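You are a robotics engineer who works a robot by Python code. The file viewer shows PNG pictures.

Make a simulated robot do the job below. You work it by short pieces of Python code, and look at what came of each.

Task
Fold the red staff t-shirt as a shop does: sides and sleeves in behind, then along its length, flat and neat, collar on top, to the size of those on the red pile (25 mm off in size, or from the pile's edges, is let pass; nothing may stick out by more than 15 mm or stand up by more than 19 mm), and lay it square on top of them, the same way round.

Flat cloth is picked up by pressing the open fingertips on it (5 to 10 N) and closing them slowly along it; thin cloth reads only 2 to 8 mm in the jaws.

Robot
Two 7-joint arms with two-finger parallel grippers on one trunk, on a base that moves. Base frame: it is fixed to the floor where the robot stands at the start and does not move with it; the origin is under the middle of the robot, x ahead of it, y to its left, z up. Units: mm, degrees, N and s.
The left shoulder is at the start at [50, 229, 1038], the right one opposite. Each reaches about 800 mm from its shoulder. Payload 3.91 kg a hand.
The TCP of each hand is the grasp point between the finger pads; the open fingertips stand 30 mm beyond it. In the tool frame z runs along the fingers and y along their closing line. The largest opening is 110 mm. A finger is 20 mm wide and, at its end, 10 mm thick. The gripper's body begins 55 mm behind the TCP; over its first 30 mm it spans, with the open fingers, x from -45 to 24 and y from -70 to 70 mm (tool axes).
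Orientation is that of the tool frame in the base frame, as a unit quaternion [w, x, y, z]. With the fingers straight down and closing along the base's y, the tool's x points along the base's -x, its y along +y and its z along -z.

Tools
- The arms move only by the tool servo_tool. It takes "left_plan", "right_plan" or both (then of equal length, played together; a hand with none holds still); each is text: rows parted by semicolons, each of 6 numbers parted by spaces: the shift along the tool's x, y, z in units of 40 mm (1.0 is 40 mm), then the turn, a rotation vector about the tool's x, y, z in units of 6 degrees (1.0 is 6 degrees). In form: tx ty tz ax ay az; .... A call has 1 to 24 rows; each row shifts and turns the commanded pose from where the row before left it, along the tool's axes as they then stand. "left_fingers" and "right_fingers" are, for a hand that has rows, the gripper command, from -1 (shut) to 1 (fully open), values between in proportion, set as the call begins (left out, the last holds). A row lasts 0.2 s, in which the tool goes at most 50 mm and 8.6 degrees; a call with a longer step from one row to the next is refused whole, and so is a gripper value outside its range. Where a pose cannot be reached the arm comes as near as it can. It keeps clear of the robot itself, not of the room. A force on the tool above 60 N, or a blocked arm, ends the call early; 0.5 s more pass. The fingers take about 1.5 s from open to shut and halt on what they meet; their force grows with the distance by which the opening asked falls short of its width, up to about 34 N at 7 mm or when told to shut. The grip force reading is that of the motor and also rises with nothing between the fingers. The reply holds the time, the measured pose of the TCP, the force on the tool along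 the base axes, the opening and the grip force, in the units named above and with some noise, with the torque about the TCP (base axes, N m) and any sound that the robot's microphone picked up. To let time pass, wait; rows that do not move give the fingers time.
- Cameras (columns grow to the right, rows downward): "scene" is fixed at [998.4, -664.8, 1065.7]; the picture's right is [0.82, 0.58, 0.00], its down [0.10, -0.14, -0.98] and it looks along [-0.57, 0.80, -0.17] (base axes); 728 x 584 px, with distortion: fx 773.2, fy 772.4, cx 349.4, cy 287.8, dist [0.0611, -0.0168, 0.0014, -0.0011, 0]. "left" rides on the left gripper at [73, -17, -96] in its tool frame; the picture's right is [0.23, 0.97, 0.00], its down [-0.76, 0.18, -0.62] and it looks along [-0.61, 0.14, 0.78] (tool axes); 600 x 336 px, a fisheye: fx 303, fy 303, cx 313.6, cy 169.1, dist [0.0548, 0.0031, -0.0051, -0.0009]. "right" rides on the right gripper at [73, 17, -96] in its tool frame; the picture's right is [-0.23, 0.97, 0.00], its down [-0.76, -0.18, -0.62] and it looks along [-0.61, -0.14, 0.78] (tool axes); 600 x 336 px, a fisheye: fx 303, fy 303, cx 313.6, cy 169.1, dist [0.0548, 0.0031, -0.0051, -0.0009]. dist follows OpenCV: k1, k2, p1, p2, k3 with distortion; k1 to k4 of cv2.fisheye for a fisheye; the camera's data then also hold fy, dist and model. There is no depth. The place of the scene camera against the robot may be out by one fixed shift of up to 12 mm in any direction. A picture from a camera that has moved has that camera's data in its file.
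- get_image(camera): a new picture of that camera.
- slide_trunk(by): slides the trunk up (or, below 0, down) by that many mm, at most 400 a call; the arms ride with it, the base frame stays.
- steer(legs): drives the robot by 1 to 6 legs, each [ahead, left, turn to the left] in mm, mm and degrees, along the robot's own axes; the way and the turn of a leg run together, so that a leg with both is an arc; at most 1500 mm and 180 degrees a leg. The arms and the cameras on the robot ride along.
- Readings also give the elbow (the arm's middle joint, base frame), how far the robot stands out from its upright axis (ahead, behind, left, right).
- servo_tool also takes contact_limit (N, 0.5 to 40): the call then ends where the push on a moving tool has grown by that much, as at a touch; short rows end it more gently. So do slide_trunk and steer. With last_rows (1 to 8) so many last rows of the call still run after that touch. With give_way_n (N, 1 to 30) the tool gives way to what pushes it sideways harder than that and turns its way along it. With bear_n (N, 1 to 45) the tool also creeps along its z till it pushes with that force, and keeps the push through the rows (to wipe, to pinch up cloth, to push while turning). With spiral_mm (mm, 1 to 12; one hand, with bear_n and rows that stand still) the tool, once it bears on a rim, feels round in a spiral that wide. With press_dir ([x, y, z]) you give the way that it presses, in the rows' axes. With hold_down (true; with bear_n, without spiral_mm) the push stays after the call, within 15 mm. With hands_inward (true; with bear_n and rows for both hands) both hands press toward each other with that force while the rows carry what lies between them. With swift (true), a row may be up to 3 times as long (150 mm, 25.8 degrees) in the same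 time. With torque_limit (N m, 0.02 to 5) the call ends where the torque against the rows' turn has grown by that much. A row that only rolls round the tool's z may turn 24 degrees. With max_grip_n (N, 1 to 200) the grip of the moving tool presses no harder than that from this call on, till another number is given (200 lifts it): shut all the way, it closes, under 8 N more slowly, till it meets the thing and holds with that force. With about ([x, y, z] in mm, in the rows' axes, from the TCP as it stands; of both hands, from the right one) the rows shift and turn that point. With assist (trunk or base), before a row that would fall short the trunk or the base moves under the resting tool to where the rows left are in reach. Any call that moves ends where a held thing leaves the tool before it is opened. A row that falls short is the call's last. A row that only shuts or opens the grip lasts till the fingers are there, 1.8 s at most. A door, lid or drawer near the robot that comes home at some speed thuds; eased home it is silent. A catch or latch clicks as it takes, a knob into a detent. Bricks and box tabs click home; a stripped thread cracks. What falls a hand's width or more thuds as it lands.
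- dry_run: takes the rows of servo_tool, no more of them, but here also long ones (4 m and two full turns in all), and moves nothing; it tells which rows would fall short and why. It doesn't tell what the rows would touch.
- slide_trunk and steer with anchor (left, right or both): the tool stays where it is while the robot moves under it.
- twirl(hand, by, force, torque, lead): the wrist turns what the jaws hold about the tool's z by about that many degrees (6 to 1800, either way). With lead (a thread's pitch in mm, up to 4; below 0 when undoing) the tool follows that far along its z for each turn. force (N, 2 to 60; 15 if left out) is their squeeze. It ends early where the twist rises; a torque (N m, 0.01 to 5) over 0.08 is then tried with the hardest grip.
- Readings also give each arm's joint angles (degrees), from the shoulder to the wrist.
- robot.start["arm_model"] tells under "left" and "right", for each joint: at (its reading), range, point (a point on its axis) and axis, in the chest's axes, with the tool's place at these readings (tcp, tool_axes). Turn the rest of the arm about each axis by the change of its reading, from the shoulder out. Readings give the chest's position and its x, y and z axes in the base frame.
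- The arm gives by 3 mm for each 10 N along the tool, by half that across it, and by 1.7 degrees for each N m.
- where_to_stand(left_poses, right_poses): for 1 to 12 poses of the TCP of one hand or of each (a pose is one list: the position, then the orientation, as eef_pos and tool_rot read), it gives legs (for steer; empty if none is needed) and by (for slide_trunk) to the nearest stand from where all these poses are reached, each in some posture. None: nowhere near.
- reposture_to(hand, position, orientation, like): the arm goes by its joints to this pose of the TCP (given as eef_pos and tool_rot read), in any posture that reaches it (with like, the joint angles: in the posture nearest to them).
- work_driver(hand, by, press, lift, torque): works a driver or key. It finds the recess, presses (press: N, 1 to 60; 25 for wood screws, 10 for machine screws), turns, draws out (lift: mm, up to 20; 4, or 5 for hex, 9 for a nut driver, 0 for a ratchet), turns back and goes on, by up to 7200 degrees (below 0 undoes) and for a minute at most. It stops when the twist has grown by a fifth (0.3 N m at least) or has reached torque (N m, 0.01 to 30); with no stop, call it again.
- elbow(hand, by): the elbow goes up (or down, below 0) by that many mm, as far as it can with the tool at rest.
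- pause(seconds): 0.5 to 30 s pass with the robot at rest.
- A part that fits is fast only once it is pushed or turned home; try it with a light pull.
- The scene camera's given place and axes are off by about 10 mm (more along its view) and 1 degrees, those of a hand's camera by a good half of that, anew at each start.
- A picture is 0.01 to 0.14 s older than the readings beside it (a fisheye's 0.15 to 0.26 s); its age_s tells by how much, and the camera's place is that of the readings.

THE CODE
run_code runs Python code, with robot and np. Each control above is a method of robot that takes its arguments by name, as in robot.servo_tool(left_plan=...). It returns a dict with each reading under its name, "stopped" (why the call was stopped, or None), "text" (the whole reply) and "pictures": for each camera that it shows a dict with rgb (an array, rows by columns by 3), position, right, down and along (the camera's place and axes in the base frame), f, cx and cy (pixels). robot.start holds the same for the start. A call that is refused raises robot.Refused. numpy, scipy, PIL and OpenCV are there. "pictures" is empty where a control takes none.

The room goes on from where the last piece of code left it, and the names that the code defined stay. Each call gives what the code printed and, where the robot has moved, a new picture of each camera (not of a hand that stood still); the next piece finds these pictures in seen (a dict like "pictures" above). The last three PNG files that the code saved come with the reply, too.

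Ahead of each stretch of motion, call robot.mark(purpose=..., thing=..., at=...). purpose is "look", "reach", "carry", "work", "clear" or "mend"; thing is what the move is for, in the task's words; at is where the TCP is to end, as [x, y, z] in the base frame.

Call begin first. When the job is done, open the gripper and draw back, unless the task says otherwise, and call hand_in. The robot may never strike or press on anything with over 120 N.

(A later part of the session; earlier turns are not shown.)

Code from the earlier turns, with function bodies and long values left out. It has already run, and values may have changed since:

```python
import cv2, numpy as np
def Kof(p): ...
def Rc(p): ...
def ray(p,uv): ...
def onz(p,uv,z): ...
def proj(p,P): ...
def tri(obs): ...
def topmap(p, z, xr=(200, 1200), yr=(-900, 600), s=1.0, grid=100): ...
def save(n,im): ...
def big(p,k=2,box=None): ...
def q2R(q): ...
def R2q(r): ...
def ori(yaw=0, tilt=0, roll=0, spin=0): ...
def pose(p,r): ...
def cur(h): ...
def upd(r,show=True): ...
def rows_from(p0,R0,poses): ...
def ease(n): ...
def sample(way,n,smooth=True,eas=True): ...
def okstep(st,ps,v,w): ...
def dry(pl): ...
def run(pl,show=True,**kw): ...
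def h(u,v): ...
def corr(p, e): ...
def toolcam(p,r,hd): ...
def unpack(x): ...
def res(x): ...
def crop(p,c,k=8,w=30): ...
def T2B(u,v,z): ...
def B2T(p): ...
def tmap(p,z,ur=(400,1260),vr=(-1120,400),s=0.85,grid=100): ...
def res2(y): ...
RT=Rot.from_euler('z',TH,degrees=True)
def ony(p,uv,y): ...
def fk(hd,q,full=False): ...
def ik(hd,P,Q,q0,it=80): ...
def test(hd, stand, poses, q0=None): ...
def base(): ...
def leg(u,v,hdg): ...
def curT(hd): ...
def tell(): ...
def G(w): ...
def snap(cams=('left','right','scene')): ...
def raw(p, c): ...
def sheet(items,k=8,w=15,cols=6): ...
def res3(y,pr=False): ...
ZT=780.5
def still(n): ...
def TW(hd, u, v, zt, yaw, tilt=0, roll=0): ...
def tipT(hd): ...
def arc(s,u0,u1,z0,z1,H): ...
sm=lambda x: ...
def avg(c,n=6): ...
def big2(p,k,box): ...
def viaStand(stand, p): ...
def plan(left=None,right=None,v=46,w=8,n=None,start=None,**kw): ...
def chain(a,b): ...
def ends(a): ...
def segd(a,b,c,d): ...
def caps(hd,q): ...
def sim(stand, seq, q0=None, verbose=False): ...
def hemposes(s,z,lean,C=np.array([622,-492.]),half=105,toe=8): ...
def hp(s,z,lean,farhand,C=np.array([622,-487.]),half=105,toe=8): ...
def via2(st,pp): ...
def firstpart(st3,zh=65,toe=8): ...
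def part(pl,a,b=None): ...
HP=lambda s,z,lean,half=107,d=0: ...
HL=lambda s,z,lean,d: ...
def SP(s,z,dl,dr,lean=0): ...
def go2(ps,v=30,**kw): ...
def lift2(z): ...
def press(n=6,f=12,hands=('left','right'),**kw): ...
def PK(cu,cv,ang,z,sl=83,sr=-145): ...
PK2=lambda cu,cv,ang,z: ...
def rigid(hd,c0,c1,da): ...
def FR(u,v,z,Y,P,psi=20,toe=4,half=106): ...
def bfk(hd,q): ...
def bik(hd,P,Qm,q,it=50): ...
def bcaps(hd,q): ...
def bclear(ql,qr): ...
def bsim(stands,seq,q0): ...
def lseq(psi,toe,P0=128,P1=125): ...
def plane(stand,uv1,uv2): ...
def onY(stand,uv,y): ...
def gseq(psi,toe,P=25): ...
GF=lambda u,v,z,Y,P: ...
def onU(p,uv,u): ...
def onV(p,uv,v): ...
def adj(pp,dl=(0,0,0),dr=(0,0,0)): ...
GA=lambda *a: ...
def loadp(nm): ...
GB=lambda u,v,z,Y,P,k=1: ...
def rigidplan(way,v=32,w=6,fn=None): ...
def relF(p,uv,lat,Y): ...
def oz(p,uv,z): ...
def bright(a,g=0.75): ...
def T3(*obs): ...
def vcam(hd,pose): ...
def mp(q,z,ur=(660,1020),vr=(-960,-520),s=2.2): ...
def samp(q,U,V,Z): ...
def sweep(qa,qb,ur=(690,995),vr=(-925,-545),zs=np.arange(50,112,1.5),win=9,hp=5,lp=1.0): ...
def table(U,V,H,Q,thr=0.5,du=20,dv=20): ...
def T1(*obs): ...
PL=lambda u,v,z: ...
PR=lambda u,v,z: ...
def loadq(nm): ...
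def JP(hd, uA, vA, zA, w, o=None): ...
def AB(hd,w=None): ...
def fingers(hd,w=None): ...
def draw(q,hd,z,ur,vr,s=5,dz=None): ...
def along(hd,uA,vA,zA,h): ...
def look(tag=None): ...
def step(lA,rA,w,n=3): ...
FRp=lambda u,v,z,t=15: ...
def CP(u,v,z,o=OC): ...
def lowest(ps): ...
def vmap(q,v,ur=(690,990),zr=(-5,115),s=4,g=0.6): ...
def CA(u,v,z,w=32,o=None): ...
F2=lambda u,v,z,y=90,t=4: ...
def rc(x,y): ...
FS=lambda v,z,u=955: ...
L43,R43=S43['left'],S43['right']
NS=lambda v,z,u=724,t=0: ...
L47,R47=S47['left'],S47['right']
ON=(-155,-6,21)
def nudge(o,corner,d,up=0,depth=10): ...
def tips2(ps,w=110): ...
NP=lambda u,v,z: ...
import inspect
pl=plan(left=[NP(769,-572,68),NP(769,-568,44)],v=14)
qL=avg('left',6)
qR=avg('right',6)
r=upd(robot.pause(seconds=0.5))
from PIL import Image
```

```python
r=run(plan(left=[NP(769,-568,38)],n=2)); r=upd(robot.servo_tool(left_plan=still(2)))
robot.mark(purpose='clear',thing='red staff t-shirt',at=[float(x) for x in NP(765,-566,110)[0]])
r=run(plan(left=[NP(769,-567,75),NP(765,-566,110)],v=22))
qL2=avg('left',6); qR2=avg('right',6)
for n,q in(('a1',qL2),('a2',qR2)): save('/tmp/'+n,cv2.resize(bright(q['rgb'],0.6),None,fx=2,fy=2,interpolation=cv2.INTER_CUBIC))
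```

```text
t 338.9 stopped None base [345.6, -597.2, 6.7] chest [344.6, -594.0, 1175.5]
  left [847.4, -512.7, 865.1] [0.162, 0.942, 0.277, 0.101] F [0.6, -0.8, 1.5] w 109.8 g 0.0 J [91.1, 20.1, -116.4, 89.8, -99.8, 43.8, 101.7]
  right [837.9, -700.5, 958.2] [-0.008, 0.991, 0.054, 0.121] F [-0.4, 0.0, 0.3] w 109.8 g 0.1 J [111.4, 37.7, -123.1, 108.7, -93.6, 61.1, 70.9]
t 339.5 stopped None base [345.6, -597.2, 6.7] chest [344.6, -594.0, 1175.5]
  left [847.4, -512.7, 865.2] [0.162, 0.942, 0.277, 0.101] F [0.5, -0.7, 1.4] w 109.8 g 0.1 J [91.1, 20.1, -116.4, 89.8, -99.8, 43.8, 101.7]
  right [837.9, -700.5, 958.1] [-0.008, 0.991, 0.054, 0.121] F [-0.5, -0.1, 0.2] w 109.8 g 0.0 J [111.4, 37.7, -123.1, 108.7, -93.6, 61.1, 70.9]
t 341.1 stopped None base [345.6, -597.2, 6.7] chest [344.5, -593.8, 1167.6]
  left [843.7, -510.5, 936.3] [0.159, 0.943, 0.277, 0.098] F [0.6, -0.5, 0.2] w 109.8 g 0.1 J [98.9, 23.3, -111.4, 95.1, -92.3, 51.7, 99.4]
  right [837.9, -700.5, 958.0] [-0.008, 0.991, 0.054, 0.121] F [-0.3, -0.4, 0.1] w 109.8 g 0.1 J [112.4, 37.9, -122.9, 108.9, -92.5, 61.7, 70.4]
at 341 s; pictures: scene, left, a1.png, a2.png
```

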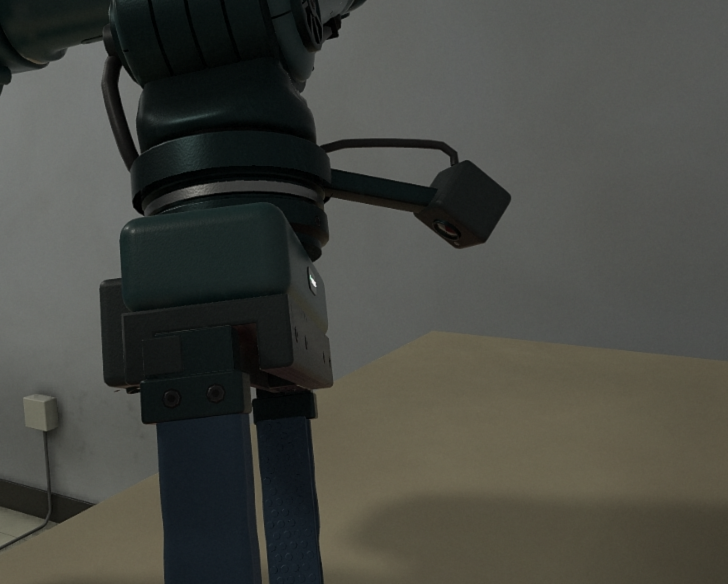

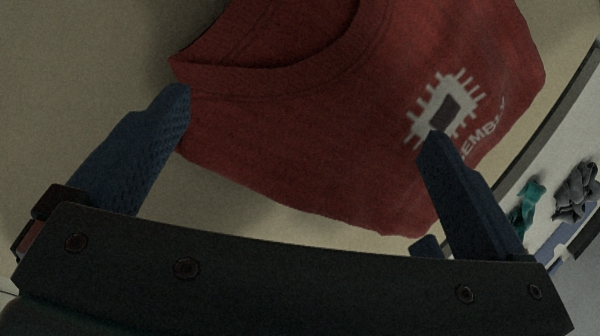

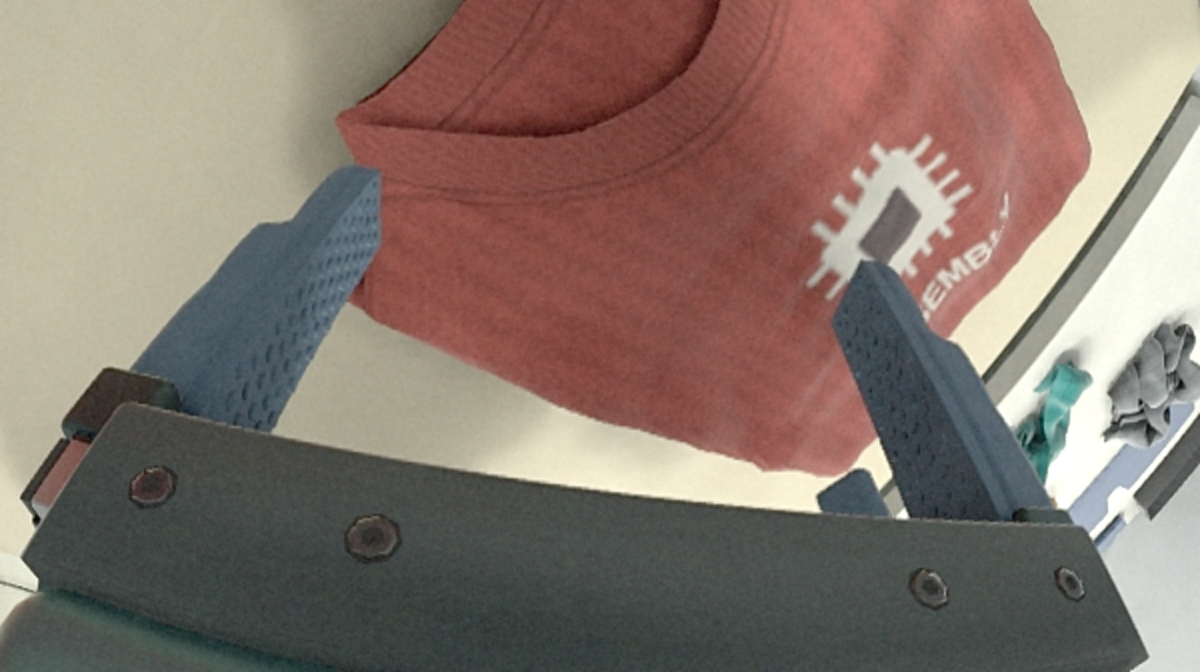

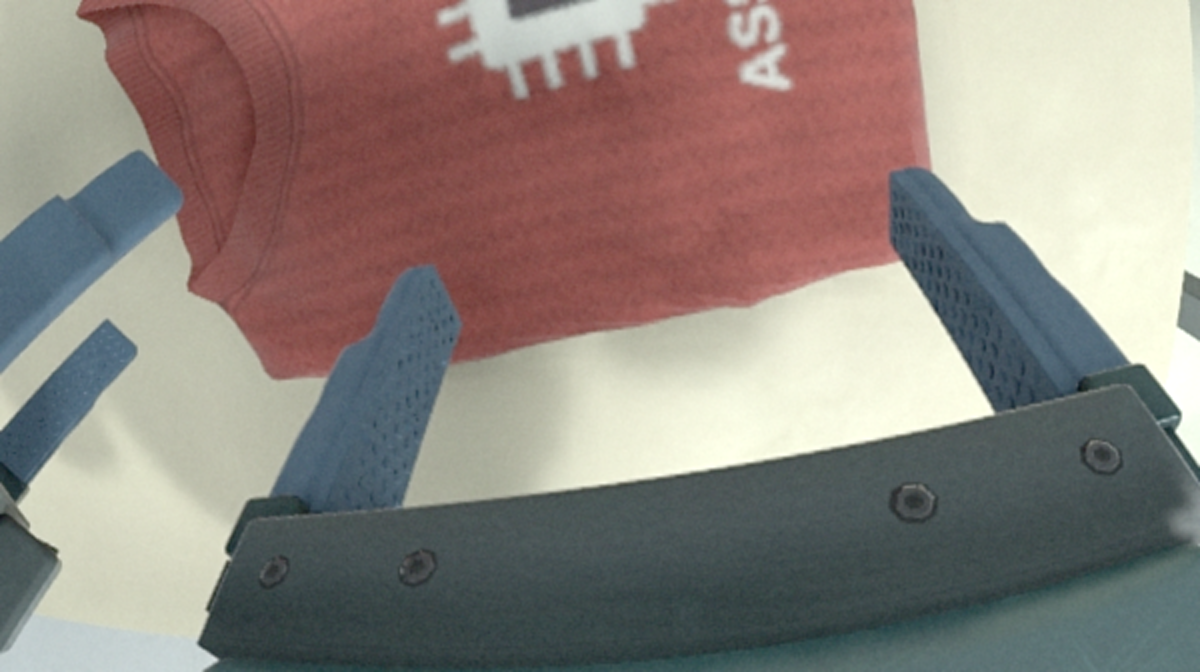

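```python
save('/tmp/a1',np.hstack([big2(qL2,8,(140,30,220,110)),big2(qR2,8,(70,100,150,180))]))
```

```text
at 341 s; pictures: a1.png
```

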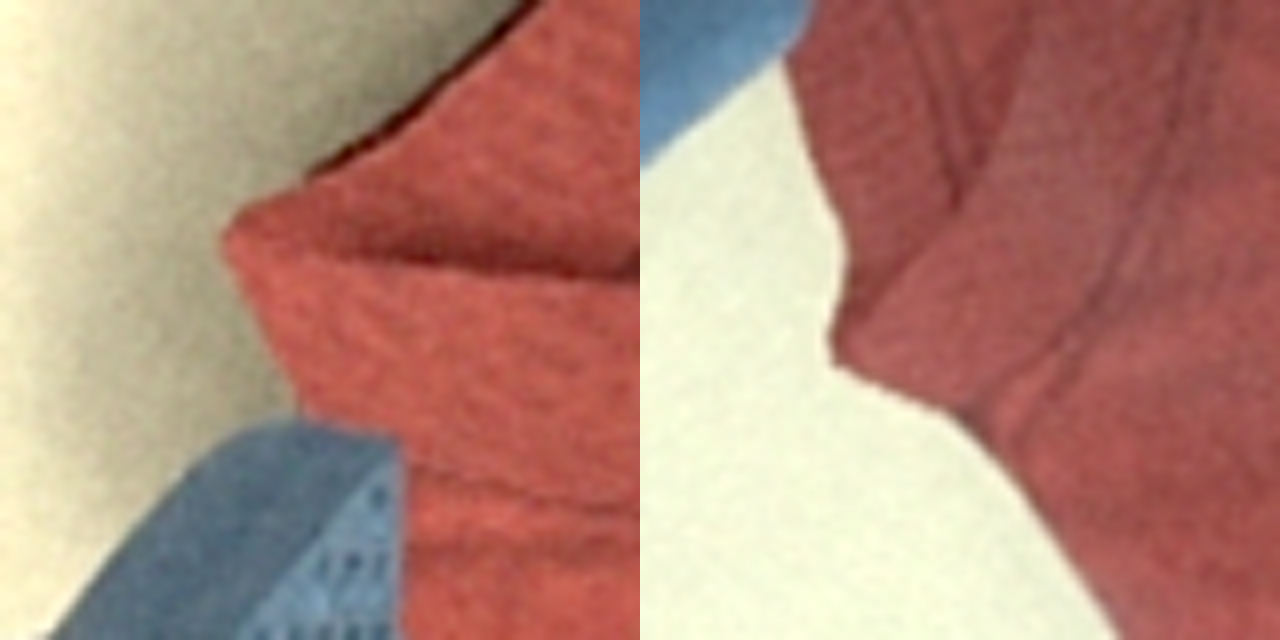

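```python
f=lambda x,y,x0,y0:(x0+(x+.5)/8-.5,y0+(y+.5)/8-.5)
print('neck tip',T1((qL2,f(222,236,140,30)),(qR2,f(832-640,360,70,100))))
print('seam at edge',T1((qL2,f(470,490,140,30)),(qR2,f(1045-640,360,70,100))))
print('inner seam crossing',T3((qL2,(439,127)),(qR2,(219,251))))
for q in(qL2,qR2): print(np.round(B2T(np.array(q['position']))-[0,0,ZT]))
U,V,H,Q=sweep(qL2,qR2,ur=(690,995),vr=(-925,-545),zs=np.arange(40,100,1.5)); table(U,V,H,Q,0.5,15,20)
```

```text
neck tip ([767.7, -549.2, 58.0], [[-0.2, 0.3], [-0.0, -0.2]])
seam at edge ([756.8, -577.1, 50.3], [[0.7, -1.1], [0.1, 0.8]])
inner seam crossing ([779.6, -579.1, 55.9], [[0.2, -0.4], [0.1, 0.3]])
[ 814. -536.  244.]
[ 800. -804.  289.]
   u\v -550 -570 -590 -610 -630 -650 -670 -690 -710 -730 -750 -770 -790 -810 -830 -850 -870 -890 -910
   990    .    .    .    .    .    .    .    .    .    .    .    .    .    .    .    .    .    .    .
   975    .    .    .    .    .    .    .    .    .    .    .    .    .    .    .    .    .    .    .
   960    .    .    .    .    .    .    .    .    .    .    .    .    .    .    .    .    .    .    .
   945    .    .    .    .    .    .    .    .    .    .    .    .    .    .    .    .    .    .    .
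   930    .    .    .    .    .    .    .    .    .    .    .    .    .    .    .    .    .    .    .
   915    .    .    .    .    .    .    .    .    .    .    .    .    .    .    .    .    .    .    .
   900    .    .    .    .    .    .    .    .    .    .    .    .    .    .    .    .    .    .    .
   885    .    .    .    .    .    .    .    .    .    .    .    .    .    .    .    .    .    .    .
   870    .    .    .    .    .    .    .    .    .    .    .    .    .    .    .    .    .    .    .
   855    .    .    .    .   64   64    .    .    .    .    .    .    .    .    .    .    .    .    .
   840    .    .    .    .   64   64    .    .    .    .   68    .    .    .    .    .    .    .    .
   825    .    .    .    .   64    .    .    .   65   67   67    .    .    .    .    .    .    .    .
   810    .    .    .   67   65    .   67    .   65   65   65    .    .    .    .    .    .    .    .
   795   55    .    .   65   67   67   67   80    .   64   65    .    .    .    .    .    .    .    .
   780    .    .   61    .   65   65   73   79    .    .   65    .    .    .    .    .    .    .    .
   765    .    .   56   62   64   65   64   64    .   82   77    .    .    .    .    .    .    .    .
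   750    .    .    .   59   61   62   62    .    .    .   68    .    .    .    .    .    .    .    .
   735    .    .    .   59   61   61    .    .   67   73   79   80   86    .   76    .    .    .    .
   720    .    .   61   65    .    .    .   65   67   70   74   73   71   73   73   76    .    .   73
   705    .    .   61   65    .    .    .   59   67   68   74   73   71   74   73   73    .    .    .
at 341 s; pictures: none, as the robot has not moved
```

```python
qL3=avg('left',30); qR3=avg('right',30)
def enh(q,k=2):
    a=np.array(q['rgb'],float); r=a[...,0]; m=(r>1.5*a[...,1]).astype('float32')
    b=cv2.GaussianBlur(r*m,(0,0),25)/(cv2.GaussianBlur(m,(0,0),25)+1e-6)
    e=np.clip(128+(r/np.maximum(b,1)-1)*700,0,255)*m
    return cv2.resize(e.astype('uint8'),None,fx=k,fy=k,interpolation=cv2.INTER_CUBIC)
save('/tmp/a1',enh(qL3)); save('/tmp/a2',enh(qR3))
A=tmap(qL3,ZT+64,(680,1000),(-930,-530),2.2,50); B=tmap(qR3,ZT+64,(680,1000),(-930,-530),2.2,50)
save('/tmp/a3',np.hstack([A,B]))
```

```text
at 341 s; pictures: a1.png, a2.png, a3.png
```

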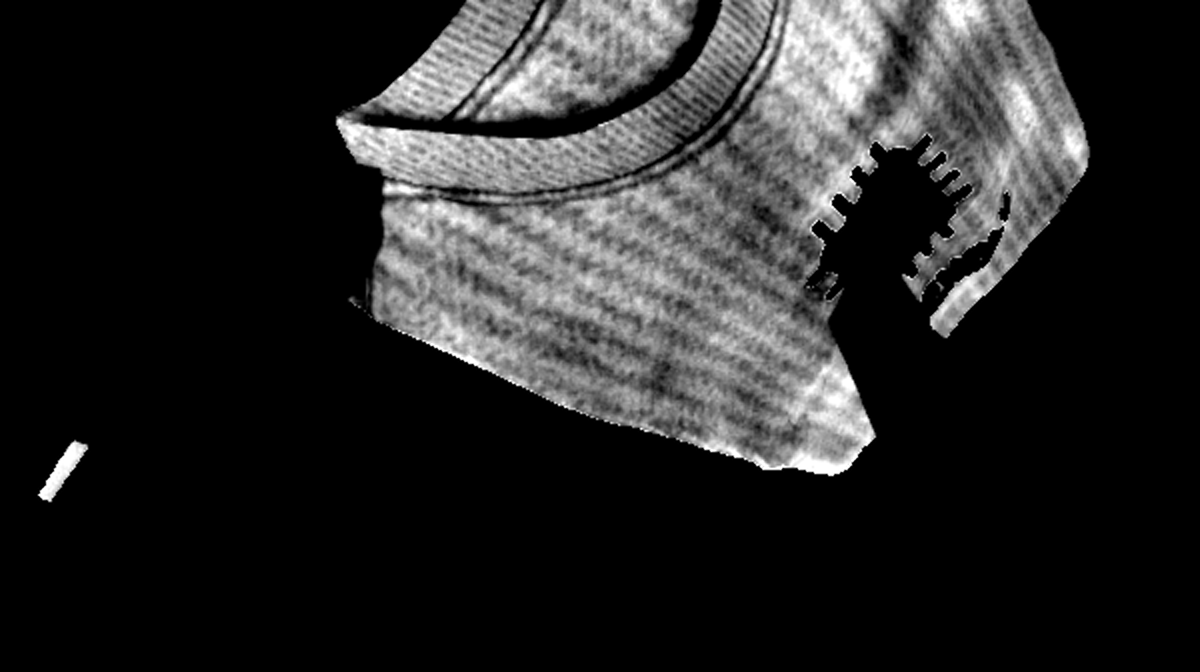

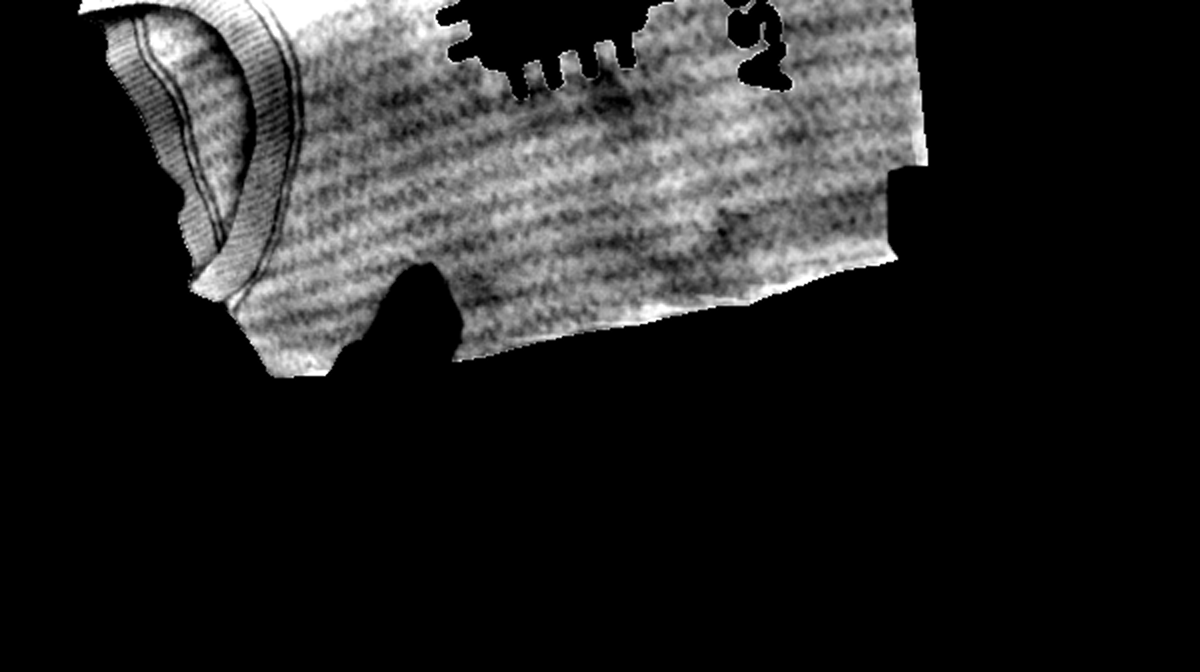

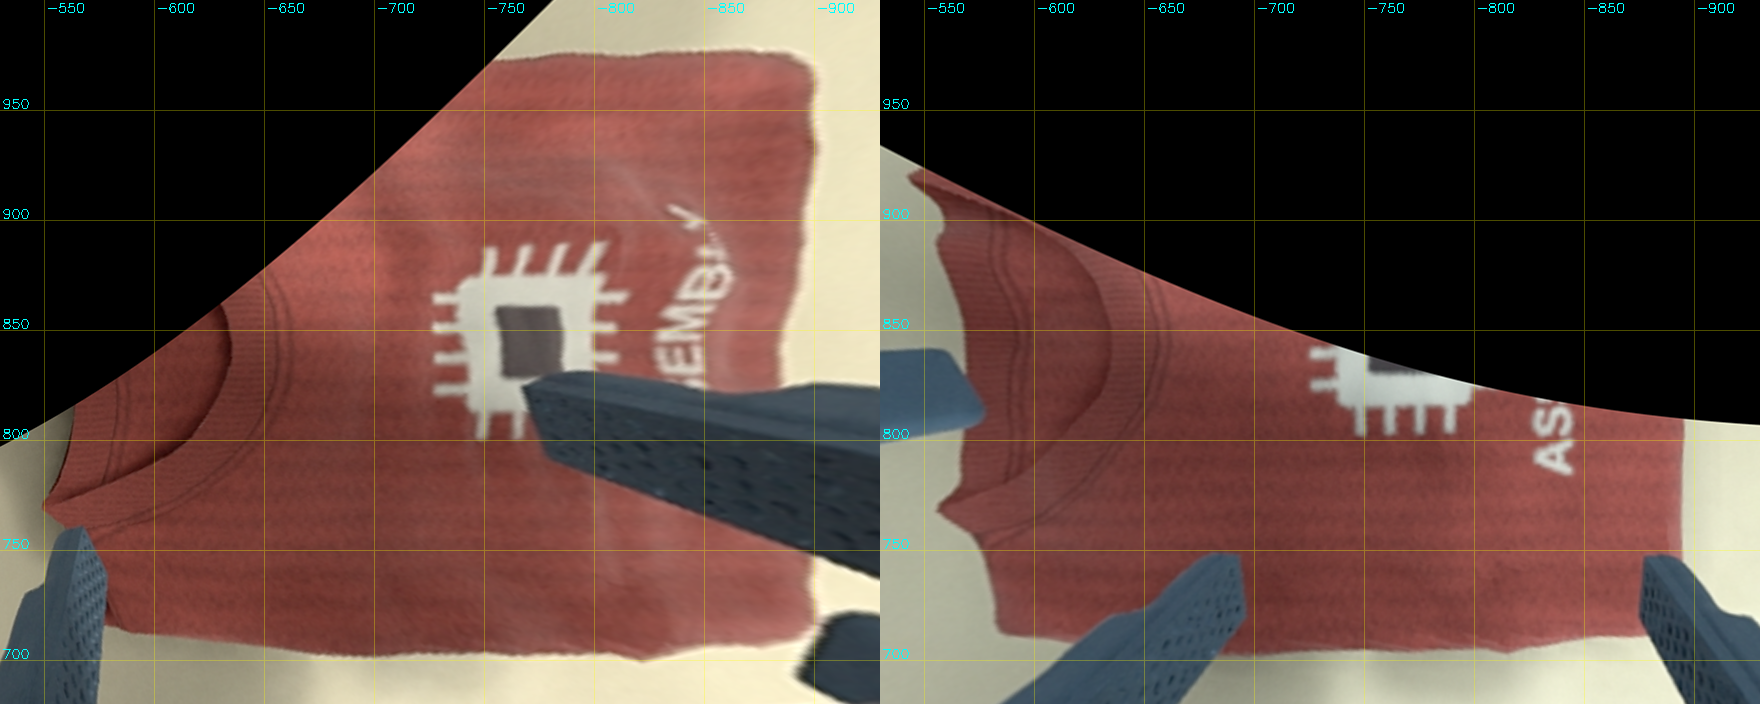

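```python
L=[(k,v) for k,v in list(globals().items()) if isinstance(v,dict) and 'rgb' in v and 'position' in v]
print(len(L))
for k,v in L[-40:]:
    P=RT.apply([[875,-835,ZT+64]]); uv=proj(v,P)[0]
    print(k,np.round(B2T(np.array(v['position'],float))-[0,0,ZT]),np.round(uv),[ (a,b) for a,b in v.items() if a in('t','time','age_s')])
```

```text
76
R15 [1005. -578.  178.] [651. 112.] [('age_s', 0.199)]
L17 [ 760. -532.  238.] [586.  97.] [('age_s', 0.238)]
R17 [ 997. -575.  260.] [576.  81.] [('age_s', 0.193)]
L18 [ 760. -532.  238.] [586.  96.] [('age_s', 0.249)]
R18 [  827. -1019.   239.] [299. 138.] [('age_s', 0.205)]
L19 [ 760. -532.  238.] [586.  96.] [('age_s', 0.238)]
R19 [ 828. -986.  162.] [285. 194.] [('age_s', 0.193)]
L20 [ 760. -532.  238.] [586.  96.] [('age_s', 0.221)]
R20 [ 829. -976.  160.] [283. 189.] [('age_s', 0.209)]
L21 [ 827. -549.  221.] [301. 292.] [('age_s', 0.228)]
R21 [ 828. -977.  149.] [283. 206.] [('age_s', 0.217)]
L24 [ 888. -422.  124.] [391.  36.] [('age_s', 0.249)]
L25 [ 914. -460.  113.] [391.  60.] [('age_s', 0.229)]
L26 [ 911. -484.  108.] [388.  59.] [('age_s', 0.243)]
R30 [ 828. -974.  170.] [280. 174.] [('age_s', 0.188)]
L30 [ 910. -458.  116.] [390.  54.] [('age_s', 0.232)]
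L37 [ 910. -458.  116.] [388.  53.] [('age_s', 0.228)]
L40 [ 830. -507.  296.] [296. 258.] [('age_s', 0.225)]
R40 [ 960. -788.  281.] [427. 188.] [('age_s', 0.214)]
L43 [ 830. -507.  296.] [296. 258.] [('age_s', 0.224)]
R43 [ 951. -745.  278.] [478. 167.] [('age_s', 0.212)]
R44 [ 806. -791.  255.] [ 369. -163.] [('age_s', 0.199)]
R45 [ 796. -789.  168.] [ 406. -269.] [('age_s', 0.213)]
R46 [ 794. -726.  166.] [-1000. -1000.] [('age_s', 0.186)]
L47 [ 830. -507.  296.] [296. 258.] [('age_s', 0.234)]
R47 [ 799. -804.  290.] [355. -76.] [('age_s', 0.189)]
L48 [ 981. -550.  184.] [531. 152.] [('age_s', 0.227)]
L49 [ 972. -570.  180.] [527. 148.] [('age_s', 0.225)]
L50 [ 983. -547.  209.] [510. 149.] [('age_s', 0.239)]
L51 [ 970. -574.  182.] [522. 148.] [('age_s', 0.235)]
L52 [ 982. -548.  223.] [497. 144.] [('age_s', 0.233)]
L53 [ 754. -536.  219.] [534.  84.] [('age_s', 0.229)]
L54 [ 749. -541.  173.] [571.  98.] [('age_s', 0.242)]
L55 [ 818. -548.  223.] [494. 126.] [('age_s', 0.22)]
qL [ 817. -538.  177.] [530. 151.] [('age_s', 0.25)]
qR [ 799. -804.  289.] [355. -77.] [('age_s', 0.205)]
qL2 [ 814. -536.  244.] [486. 119.] [('age_s', 0.227)]
qR2 [ 800. -804.  289.] [355. -77.] [('age_s', 0.216)]
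qL3 [ 814. -536.  244.] [486. 119.] [('age_s', 0.227)]
qR3 [ 800. -804.  289.] [355. -77.] [('age_s', 0.216)]
at 341 s; pictures: none, as the robot has not moved
```

```python
ims=[tmap(q,ZT+64,(760,1000),(-930,-700),2.6,50) for q in(R43,L47,qL3)]
save('/tmp/a1',np.hstack(ims))
U,V,H,Q=sweep(R43,qL3,ur=(690,995),vr=(-925,-545),zs=np.arange(44,100,1.0),win=6); table(U,V,H,Q,0.5,10,15)
```

```text
u\v -550 -565 -580 -595 -610 -625 -640 -655 -670 -685 -700 -715 -730 -745 -760 -775 -790 -805 -820 -835 -850 -865 -880 -895 -910
   990    .    .    .    .    .    .    .    .    .    .    .    .    .    .    .    .   45   47   47   96   59   60   59    .    .
   980    .    .    .    .    .    .    .    .    .    .    .    .    .    .    .    .    .   57   57   59   59   60   60   64    .
   970    .    .    .    .    .    .    .    .    .    .    .    .    .    .    .    .    .    .    .   59   59   60   60   67   67
   960    .    .    .    .    .    .    .    .    .    .    .    .    .   84   86   86   86    .    .    .   64   62   67   68   68
   950    .    .    .    .    .    .    .    .    .    .    .    .   94   94    .    .    .    .    .    .    .   61   68   68   68
   940    .    .    .    .    .    .    .    .    .    .    .    .    .   70   55   54    .    .    .    .   78   60   68   68   68
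   930    .    .    .    .    .    .    .    .    .    .    .    .    .   71   56    .   88    .    .    .   44   60   69   69   69
   920    .    .    .    .    .    .    .    .    .    .    .    .   58   60   98    .    .    .    .    .   45    .   68   68   68
   910    .    .    .    .    .    .    .    .    .    .    .   58    .   61    .    .    .   71    .    .    .   47   67   67   67
   900    .    .    .    .    .    .    .    .    .   76   59    .   61   66   67   69   71    .    .    .    .    .   66   66   66
   890    .    .    .    .    .    .    .    .    .   60   91    .    .   66   67   69   71    .    .   82    .    .    .   66   66
   880    .    .    .    .    .    .    .   61   61   60   61    .   61   66   67   68   70    .    .   82    .   63    .   65   63
   870    .    .    .    .    .    .    .   61   61   60   60   61   61   61   64   61    .    .    .   82    .    .    .    .    .
   860    .    .    .    .    .   60   59   61   62   60   60   61   60   61   63   60   62   60    .    .    .    .    .    .    .
   850    .    .    .    .    .   59   59   60    .    .    .    .   94   64   65   62   63   60    .    .    .    .    .    .    .
   840    .    .    .    .    .    .   59    .    .   71    .    .   60   59   65    .    .   55    .    .    .    .    .    .    .
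   830    .    .    .    .    .    .    .    .    .    .    .   51    .   58    .    .    .   53   52    .   52    .    .    .    .
   820    .    .    .    .    .   86    .    .    .    .    .    .    .    .    .   97    .   54   52    .    .    .    .    .    .
   810    .    .    .    .    .    .    .    .    .    .    .    .    .    .    .    .    .    .    .    .    .    .    .    .    .
   800    .    .    .    .    .    .    .    .    .    .    .    .    .    .    .    .    .    .    .    .    .    .    .    .    .
   790    .    .    .    .    .    .    .    .    .    .    .    .    .    .   93    .    .    .    .    .    .    .    .    .   86
   780    .    .    .    .    .    .    .    .    .    .    .    .    .    .    .    .   86   98   48    .    .    .    .    .    .
   770    .    .   97    .    .    .    .    .    .    .    .    .    .    .    .    .    .    .    .   89    .    .    .    .    .
   760    .    .    .    .    .    .    .    .    .    .    .    .    .    .    .   59   60   99    .   90    .   80   77    .    .
   750    .    .    .    .    .    .    .    .    .    .    .    .    .    .    .    .    .    .    .    .   89    .   79    .   69
   740    .    .    .    .   63   61    .   61   60    .    .    .    .    .   61   58    .    .    .    .    .   84   80   75   70
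   730    .    .    .    .    .    .    .    .    .    .    .    .    .    .   61   58    .    .    .    .    .   54   52   51   71
   720    .    .    .    .    .    .    .    .    .    .    .    .    .    .    .    .    .    .    .    .    .    .    .    .    .
   710   44    .    .    .    .    .    .    .    .    .    .    .    .    .    .    .    .    .    .    .    .    .    .    .    .
   700    .    .    .    .    .    .    .    .    .    .    .    .    .    .    .    .    .    .    .    .   75    .    .    .    .
at 341 s; pictures: a1.png
```

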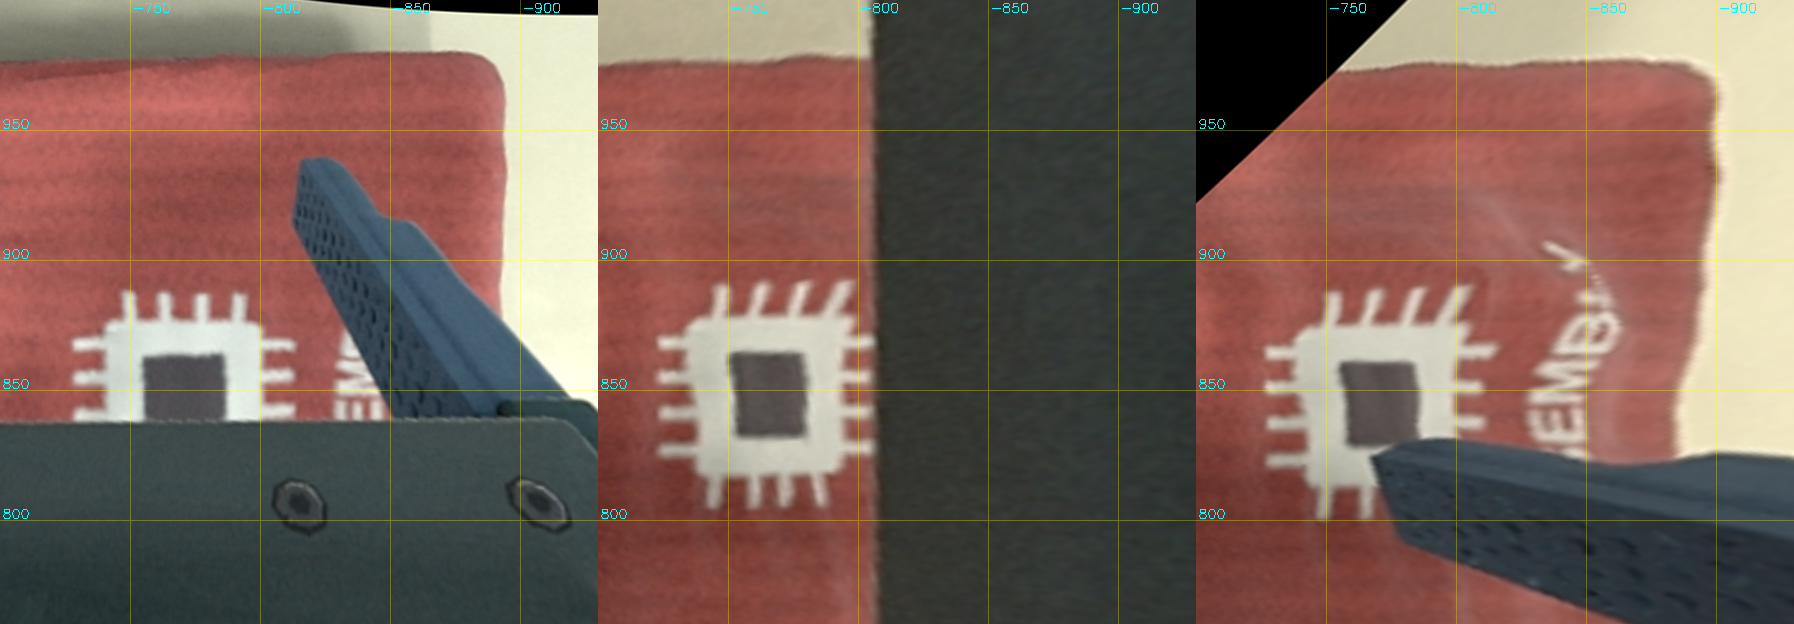

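```python
tgt=NS(-835,165,885,-18)
pl=plan(right=[tgt],v=36)
r=dry(pl)
if 'fall short' not in r['text']:
    robot.mark(purpose='work',thing='red staff t-shirt (pat the hump by the fold)',at=[float(x) for x in NS(-835,45,885,0)[0]])
    r=run(pl)
    qR4=avg('right',24); qL4=avg('left',24)
    A=tmap(qL4,ZT+64,(680,1000),(-930,-630),2.6,50); B=tmap(qR4,ZT+64,(680,1000),(-930,-630),2.6,50)
    save('/tmp/a3',np.hstack([A,B]))
    U,V,H,Q=sweep(qR4,qL3,ur=(690,995),vr=(-925,-645),zs=np.arange(44,95,1.0),win=6); table(U,V,H,Q,0.5,10,15)
```

```text
every row is in reach
t 342.5 stopped None base [345.6, -597.2, 6.7] chest [344.4, -593.9, 1167.6]
  left [843.6, -510.6, 936.4] [0.159, 0.943, 0.276, 0.097] F [0.6, -0.8, 0.2] w 109.8 g 0.1 J [98.9, 23.3, -111.4, 95.1, -92.3, 51.7, 99.4]
  right [965.6, -728.8, 975.1] [-0.01, 0.986, 0.057, 0.155] F [-0.8, -0.1, 0.0] w 109.8 g 0.1 J [106.1, 33.4, -118.1, 80.2, -86.3, 61.1, 46.6]
   u\v -650 -665 -680 -695 -710 -725 -740 -755 -770 -785 -800 -815 -830 -845 -860 -875 -890 -905 -920
   990    .    .    .    .    .    .    .    .    .    .    .    .    .    .    .    .    .    .    .
   980    .    .    .    .    .    .    .    .    .    .   81   86    .    .    .    .    .    .    .
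   970    .    .    .    .    .    .    .    .    .    .    .   89   90   90    .    .    .    .    .
   960    .    .    .    .    .    .    .   56   89   89   89   90   91   90   88    .    .    .    .
   950    .    .    .    .    .    .    .    .   52    .   53    .    .    .    .   59    .   63    .
   940    .    .    .    .    .   72   72   72   52    .   54    .   57   57   56   61   63   63    .
   930    .    .    .    .   92   92   73   53   52    .   56    .   78   80   55   60   63   64    .
   920    .    .    .    .   54   56   74   53    .    .    .    .    .    .    .   60   62   63   63
   910    .    .    .   76   56   58   59    .    .    .    .    .   67   66    .   60   61   62   62
   900    .    .    .    .   57   60    .   61   62   63    .    .    .    .    .   60   61   61   61
   890    .    .   56   57   84    .   68   60   61   62    .    .    .    .    .    .   60   61   61
   880    .    .   56   60    .   70   68   60   60   61    .    .    .    .    .    .   60   60   60
   870   81    .   83    .    .    .   70   59   59   60    .    .    .    .    .    .   59   59   83
   860   81   65    .    .    .    .    .   66   60   63    .    .    .    .    .    .   56   83   83
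   850   44    .    .    .    .   49    .   67   64   64    .    .   94    .    .    .   55   56   83
   840   44    .    .    .    .   49    .   68   65   64    .    .   92    .    .    .   55   55    .
   830    .    .    .    .    .   49    .   67   60    .    .    .    .    .    .    .    .    .    .
   820    .    .    .    .    .   49   65   65   57    .    .    .    .    .    .    .    .    .    .
   810    .    .    .    .    .   64   65   56   57   48    .    .    .    .    .   55    .    .    .
   800    .    .    .    .   58   61   64   56   57   48    .    .   93    .    .   73    .    .    .
   790    .    .    .   57   58   59    .   65   57   48    .    .   94    .    .    .    .    .    .
   780    .    .    .   54    .   55   56    .   54    .    .    .    .    .    .    .    .    .    .
   770    .    .   55   54    .   54   56   60   58   54    .    .    .    .    .    .    .    .    .
   760    .   77   81   78   79   80    .    .    .    .    .    .    .    .    .    .    .    .    .
   750    .    .    .    .    .    .    .    .    .   66    .    .    .    .    .    .    .    .    .
   740    .    .    .    .    .    .    .    .    .    .    .    .    .    .    .    .    .    .    .
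   730    .    .    .    .    .    .    .    .    .    .    .    .    .    .    .    .    .    .    .
   720    .    .    .    .    .    .    .    .    .    .    .    .    .    .    .    .    .    .   57
   710    .   94    .    .    .    .    .    .    .    .    .    .    .    .    .    .    .    .   57
   700    .    .    .    .    .    .    .    .    .    .    .    .    .    .    .    .    .    .    .
at 342 s; pictures: scene, right, a3.png
```

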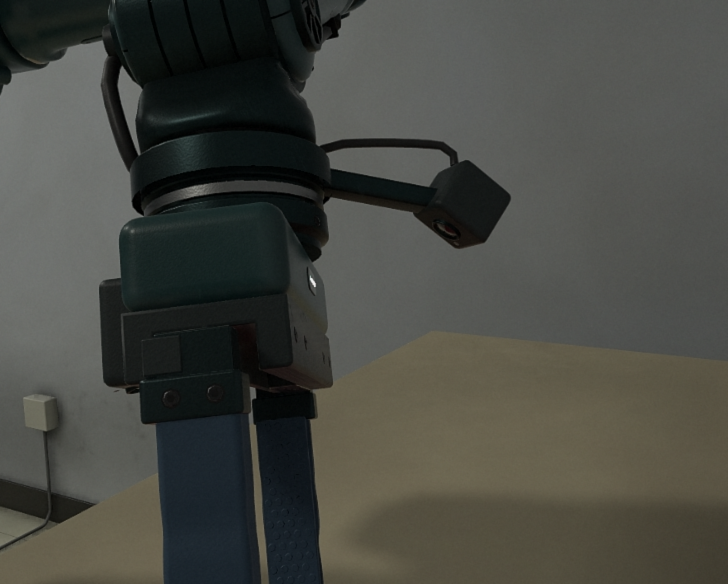

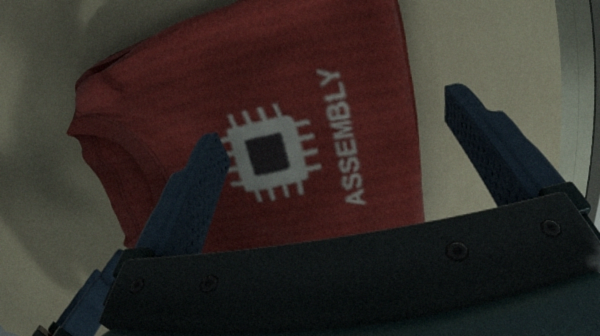

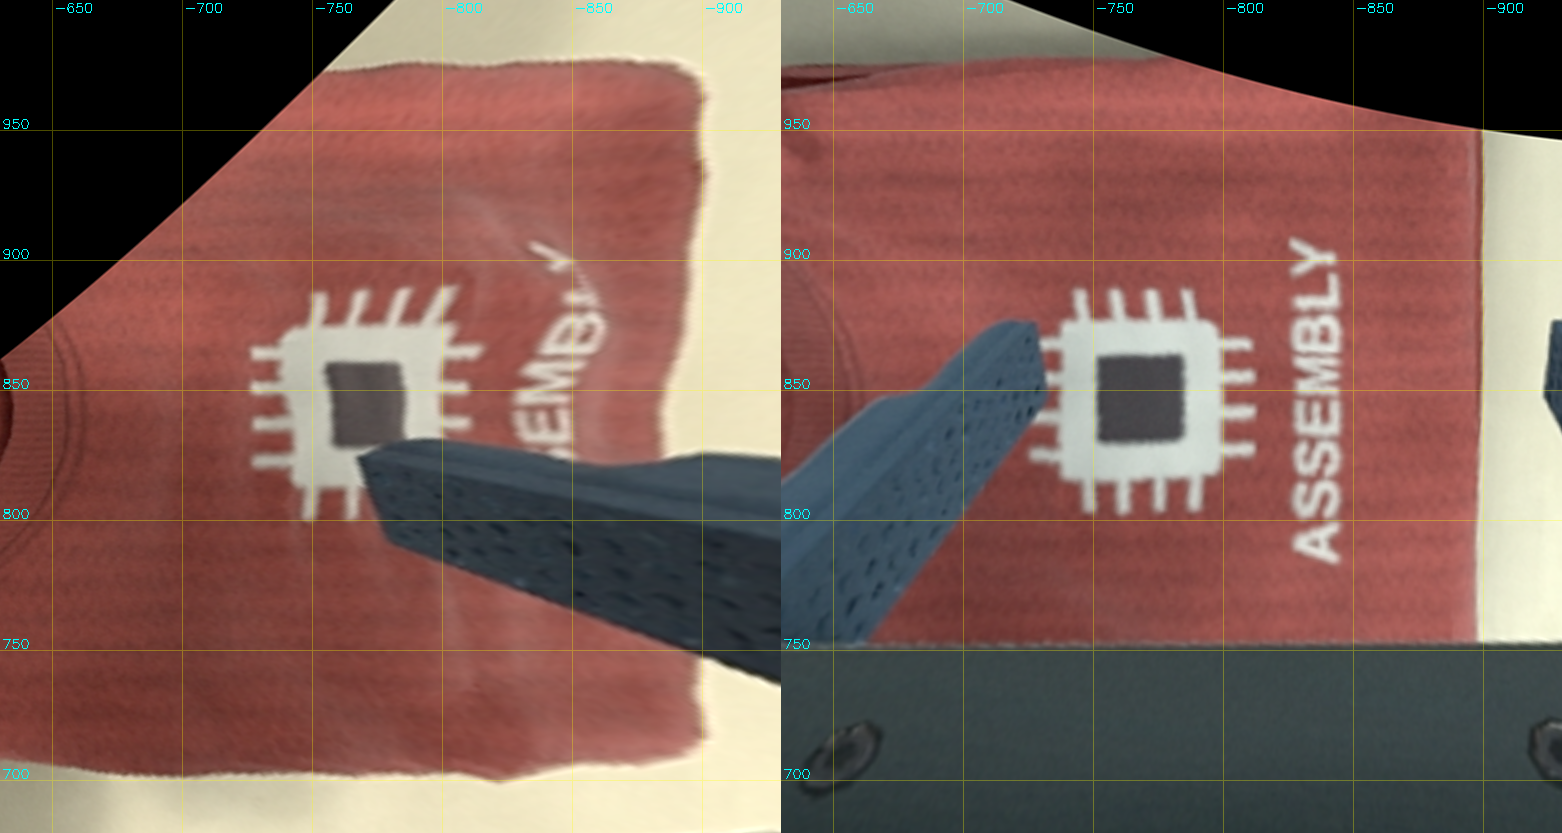

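```python
def sampm(q,U,V,Z):
    P=np.stack([U.ravel(),V.ravel(),np.broadcast_to(Z,U.shape).ravel()+ZT],1); P=RT.apply(P)
    uv=proj(q,P).astype('float32')
    if '_g' not in q:
        a=np.array(q['rgb'],'float32'); m=(a[...,0]>1.6*a[...,1]).astype('uint8'); m=cv2.erode(m,np.ones((5,5),'uint8'))
        q['_g']=np.log(a[...,0]+3); q['_m']=m.astype('float32')
    X,Y=uv[:,0].reshape(U.shape),uv[:,1].reshape(U.shape)
    return cv2.remap(q['_g'],X,Y,cv2.INTER_CUBIC),(cv2.remap(q['_m'],X,Y,cv2.INTER_LINEAR,borderValue=0)>0.99).astype('float32')
def sweep2(qa,qb,ur,vr,zs,du=0,dv=0,win=9,hp=5,lp=1.2):
    U,V=np.meshgrid(np.arange(ur[1],ur[0],-1.),np.arange(vr[1],vr[0],-1.),indexing='ij'); N=[]
    for z in zs:
        ab=[];M=1
        for q,(a_,b_) in((qa,(du,dv)),(qb,(0,0))):
            im,m=sampm(q,U+a_,V+b_,z); M=M*m
            g=lambda x,sx,sy: cv2.GaussianBlur(x*m,(0,0),sigmaX=sx,sigmaY=sy)/(cv2.GaussianBlur(m,(0,0),sigmaX=sx,sigmaY=sy)+1e-4)
            ab.append(g(im,lp,lp)-g(im,hp,lp))
        a,b=ab[0]*M,ab[1]*M; f=lambda x: cv2.GaussianBlur(x,(0,0),win)
        N.append(f(a*b)/np.sqrt(f(a*a)*f(b*b)+1e-14)*(f(M)>0.4))
    N=np.array(N); return U,V,zs[N.argmax(0)],N.max(0)
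for du in(-4,-3,-2,-1,0,1):
    U,V,H,Q=sweep2(qL3,qR3,(700,810),(-900,-580),np.arange(48,88,1.),du=du); print(du,Q.mean())
```

```text
-4 0.28621683
-3 0.321656
-2 0.34905607
-1 0.34974805
0 0.32127798
1 0.27853128
at 342 s; pictures: none, as the robot has not moved
```

```python
U,V,H,Q=sweep2(qL3,qR3,(695,810),(-905,-575),np.arange(48,88,1.),du=-1.5,win=8); table(U,V,H,Q,0.4,10,15)
U,V,H,Q=sweep2(qL3,qR4,(750,985),(-905,-575),np.arange(48,88,1.),du=-1.5,win=8); table(U,V,H,Q,0.4,10,15)
```

```text
u\v -580 -595 -610 -625 -640 -655 -670 -685 -700 -715 -730 -745 -760 -775 -790 -805 -820 -835 -850 -865 -880 -895
   805   57    .   65   66   67   67   67   65   63   65   65   66    .    .    .    .    .    .    .    .    .    .
   795   56    .   65   66   67   67   67   64   62   64   65   66   66    .    .    .    .    .    .    .    .    .
   785   56    .   64   65   66   66   65   62   62   63    .   66   66   68   69    .    .    .    .    .    .    .
   775   56    .    .   64   65   65   64   62   62   62    .    .   66   68   69    .   67    .    .    .    .    .
   765   55   56    .   63   65   65   64   63   62   61   61   60    .   67   69   85   67   66   65    .    .    .
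   755   55   55    .   61    .   64   64   64   63   62   60   60    .   66   68   67   67   67   67   70    .    .
   745   55    .   60   61   61   62   63    .   63   63   61   60   61   67   67   67   67   67   67   71    .    .
   735    .    .    .    .   61   61    .    .   64   64    .    .    .   67   67   68    .    .    .   71    .    .
   725    .    .    .    .    .    .    .    .   66   66    .    .    .   67   67    .   73   65   72   71    .    .
   715    .    .    .    .    .    .    .    .    .   68   69   70   69   68   68    .   73   65   64    .    .    .
   705    .    .    .    .    .    .    .    .    .    .    .    .    .    .    .    .    .   53    .    .    .    .
   u\v -580 -595 -610 -625 -640 -655 -670 -685 -700 -715 -730 -745 -760 -775 -790 -805 -820 -835 -850 -865 -880 -895
   980    .    .    .    .    .    .    .    .    .    .    .    .    .    .    .    .    .    .    .    .    .    .
   970    .    .    .    .    .    .    .    .    .    .    .    .    .    .    .    .    .    .    .    .    .    .
   960    .    .    .    .    .    .    .    .    .    .    .    .    .    .    .    .    .    .    .    .    .    .
   950    .    .    .    .    .    .    .    .    .    .    .    .    .    .    .    .    .    .   76   75    .    .
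   940    .    .    .    .    .    .    .    .    .    .    .    .    .    .    .    .    .    .    .    .    .    .
   930    .    .    .    .    .    .    .    .    .    .    .    .    .    .    .    .    .    .   63    .    .    .
   920    .    .    .    .    .    .    .    .    .    .    .    .    .    .    .    .    .    .    .    .    .   59
   910    .    .    .    .    .    .    .    .    .    .    .    .    .    .   87   52    .    .    .   66   66   59
   900    .    .    .    .    .    .    .    .    .    .    .    .    .    .   87   52    .    .    .    .    .   58
   890    .    .    .    .    .    .    .    .   65   85    .   83    .   74   74   74    .    .    .    .    .    .
   880    .    .    .    .    .   65   65   64   65   85   69    .    .    .    .    .   74    .    .    .    .    .
   870    .    .    .    .   64   65   65   65   67    .    .    .    .    .    .    .    .    .    .    .    .    .
   860    .    .    .   64   64   65   65   66    .    .    .    .    .    .    .    .    .    .    .    .   54    .
   850    .    .   64   64   64   65   65    .    .    .    .    .    .    .    .    .    .    .    .   63    .    .
   840    .    .   64   64   64   65    .    .    .    .    .    .    .    .    .    .    .    .    .   62    .    .
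   830   60   59   64   64   64    .    .    .    .    .    .    .    .    .    .    .    .    .    .    .    .    .
   820   60   59    .   64    .    .    .    .    .    .    .    .    .    .    .    .    .    .    .    .    .    .
   810   59   58    .    .    .    .    .    .    .   79   65    .    .    .    .    .    .    .    .    .    .    .
   800   57   57    .    .    .    .    .    .   62    .   65   67   67    .    .    .    .    .    .    .    .    .
   790   56   72    .    .    .    .    .    .   62   63    .   66   67   68    .    .    .    .    .    .    .    .
   780    .    .    .    .    .    .    .   62   62   62    .   66   66   68   69    .   52    .    .    .    .    .
   770    .    .    .    .    .    .    .   62   62   62    .    .    .   68   69    .   67    .    .    .    .    .
   760    .    .    .    .    .    .    .   63   62   61   60   60    .   67   69   69   67   65    .    .    .    .
at 342 s; pictures: none, as the robot has not moved
```

```python
p1=plan(right=[NS(-808,92,886,0)],v=22,w=5)
p2=plan(right=[NS(-808,42,886,0)],v=14,start={'right':NS(-808,92,886,0)})
pl={'right':(p1['right'][0],list(p1['right'][1])+list(p2['right'][1]))}
print(len(pl['right'][1]))
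r=dry(pl)
if 'fall short' not in r['text']:
    robot.mark(purpose='work',thing='red staff t-shirt (pat the hump by the fold)',at=[float(x) for x in NS(-808,42,886,0)[0]])
    r=run(pl,right_fingers=G(30))
    qRp=avg('right',4)
    r=run(plan(right=[NS(-808,85,886,0),NS(-815,150,872,-14)],v=26))
    qR5=avg('right',24); qL5=avg('left',24)
    A=tmap(qL5,ZT+64,(680,1000),(-930,-630),2.6,50); B=tmap(qR5,ZT+64,(680,1000),(-930,-630),2.6,50)
    save('/tmp/a3',np.hstack([A,B]))
```

```text
10
every row is in reach
t 344.8 stopped None base [345.6, -597.2, 6.7] chest [343.9, -593.8, 1167.6]
  left [843.2, -510.5, 936.9] [0.16, 0.942, 0.277, 0.098] F [0.7, -0.5, 0.3] w 109.8 g 0.1 J [98.9, 23.3, -111.4, 95.1, -92.3, 51.7, 99.4]
  right [973.0, -701.6, 857.3] [0.003, 0.998, 0.058, 0.002] F [-0.8, -0.3, 6.1] w 30.0 g 0.1 J [87.3, 16.3, -114.8, 46.9, -74.2, 69.9, 28.6]
t 346.4 stopped None base [345.6, -597.2, 6.7] chest [344.4, -594.1, 1167.2]
  left [843.7, -510.6, 936.5] [0.159, 0.943, 0.277, 0.098] F [0.2, -0.2, 0.0] w 109.8 g 0.1 J [98.9, 23.4, -111.4, 95.1, -92.3, 51.7, 99.4]
  right [952.5, -711.2, 957.9] [-0.01, 0.991, 0.057, 0.122] F [-0.4, -0.5, 0.0] w 30.0 g 0.1 J [104.8, 30.6, -119.0, 79.3, -83.3, 62.0, 47.1]
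at 346 s; pictures: scene, right, a3.png
```

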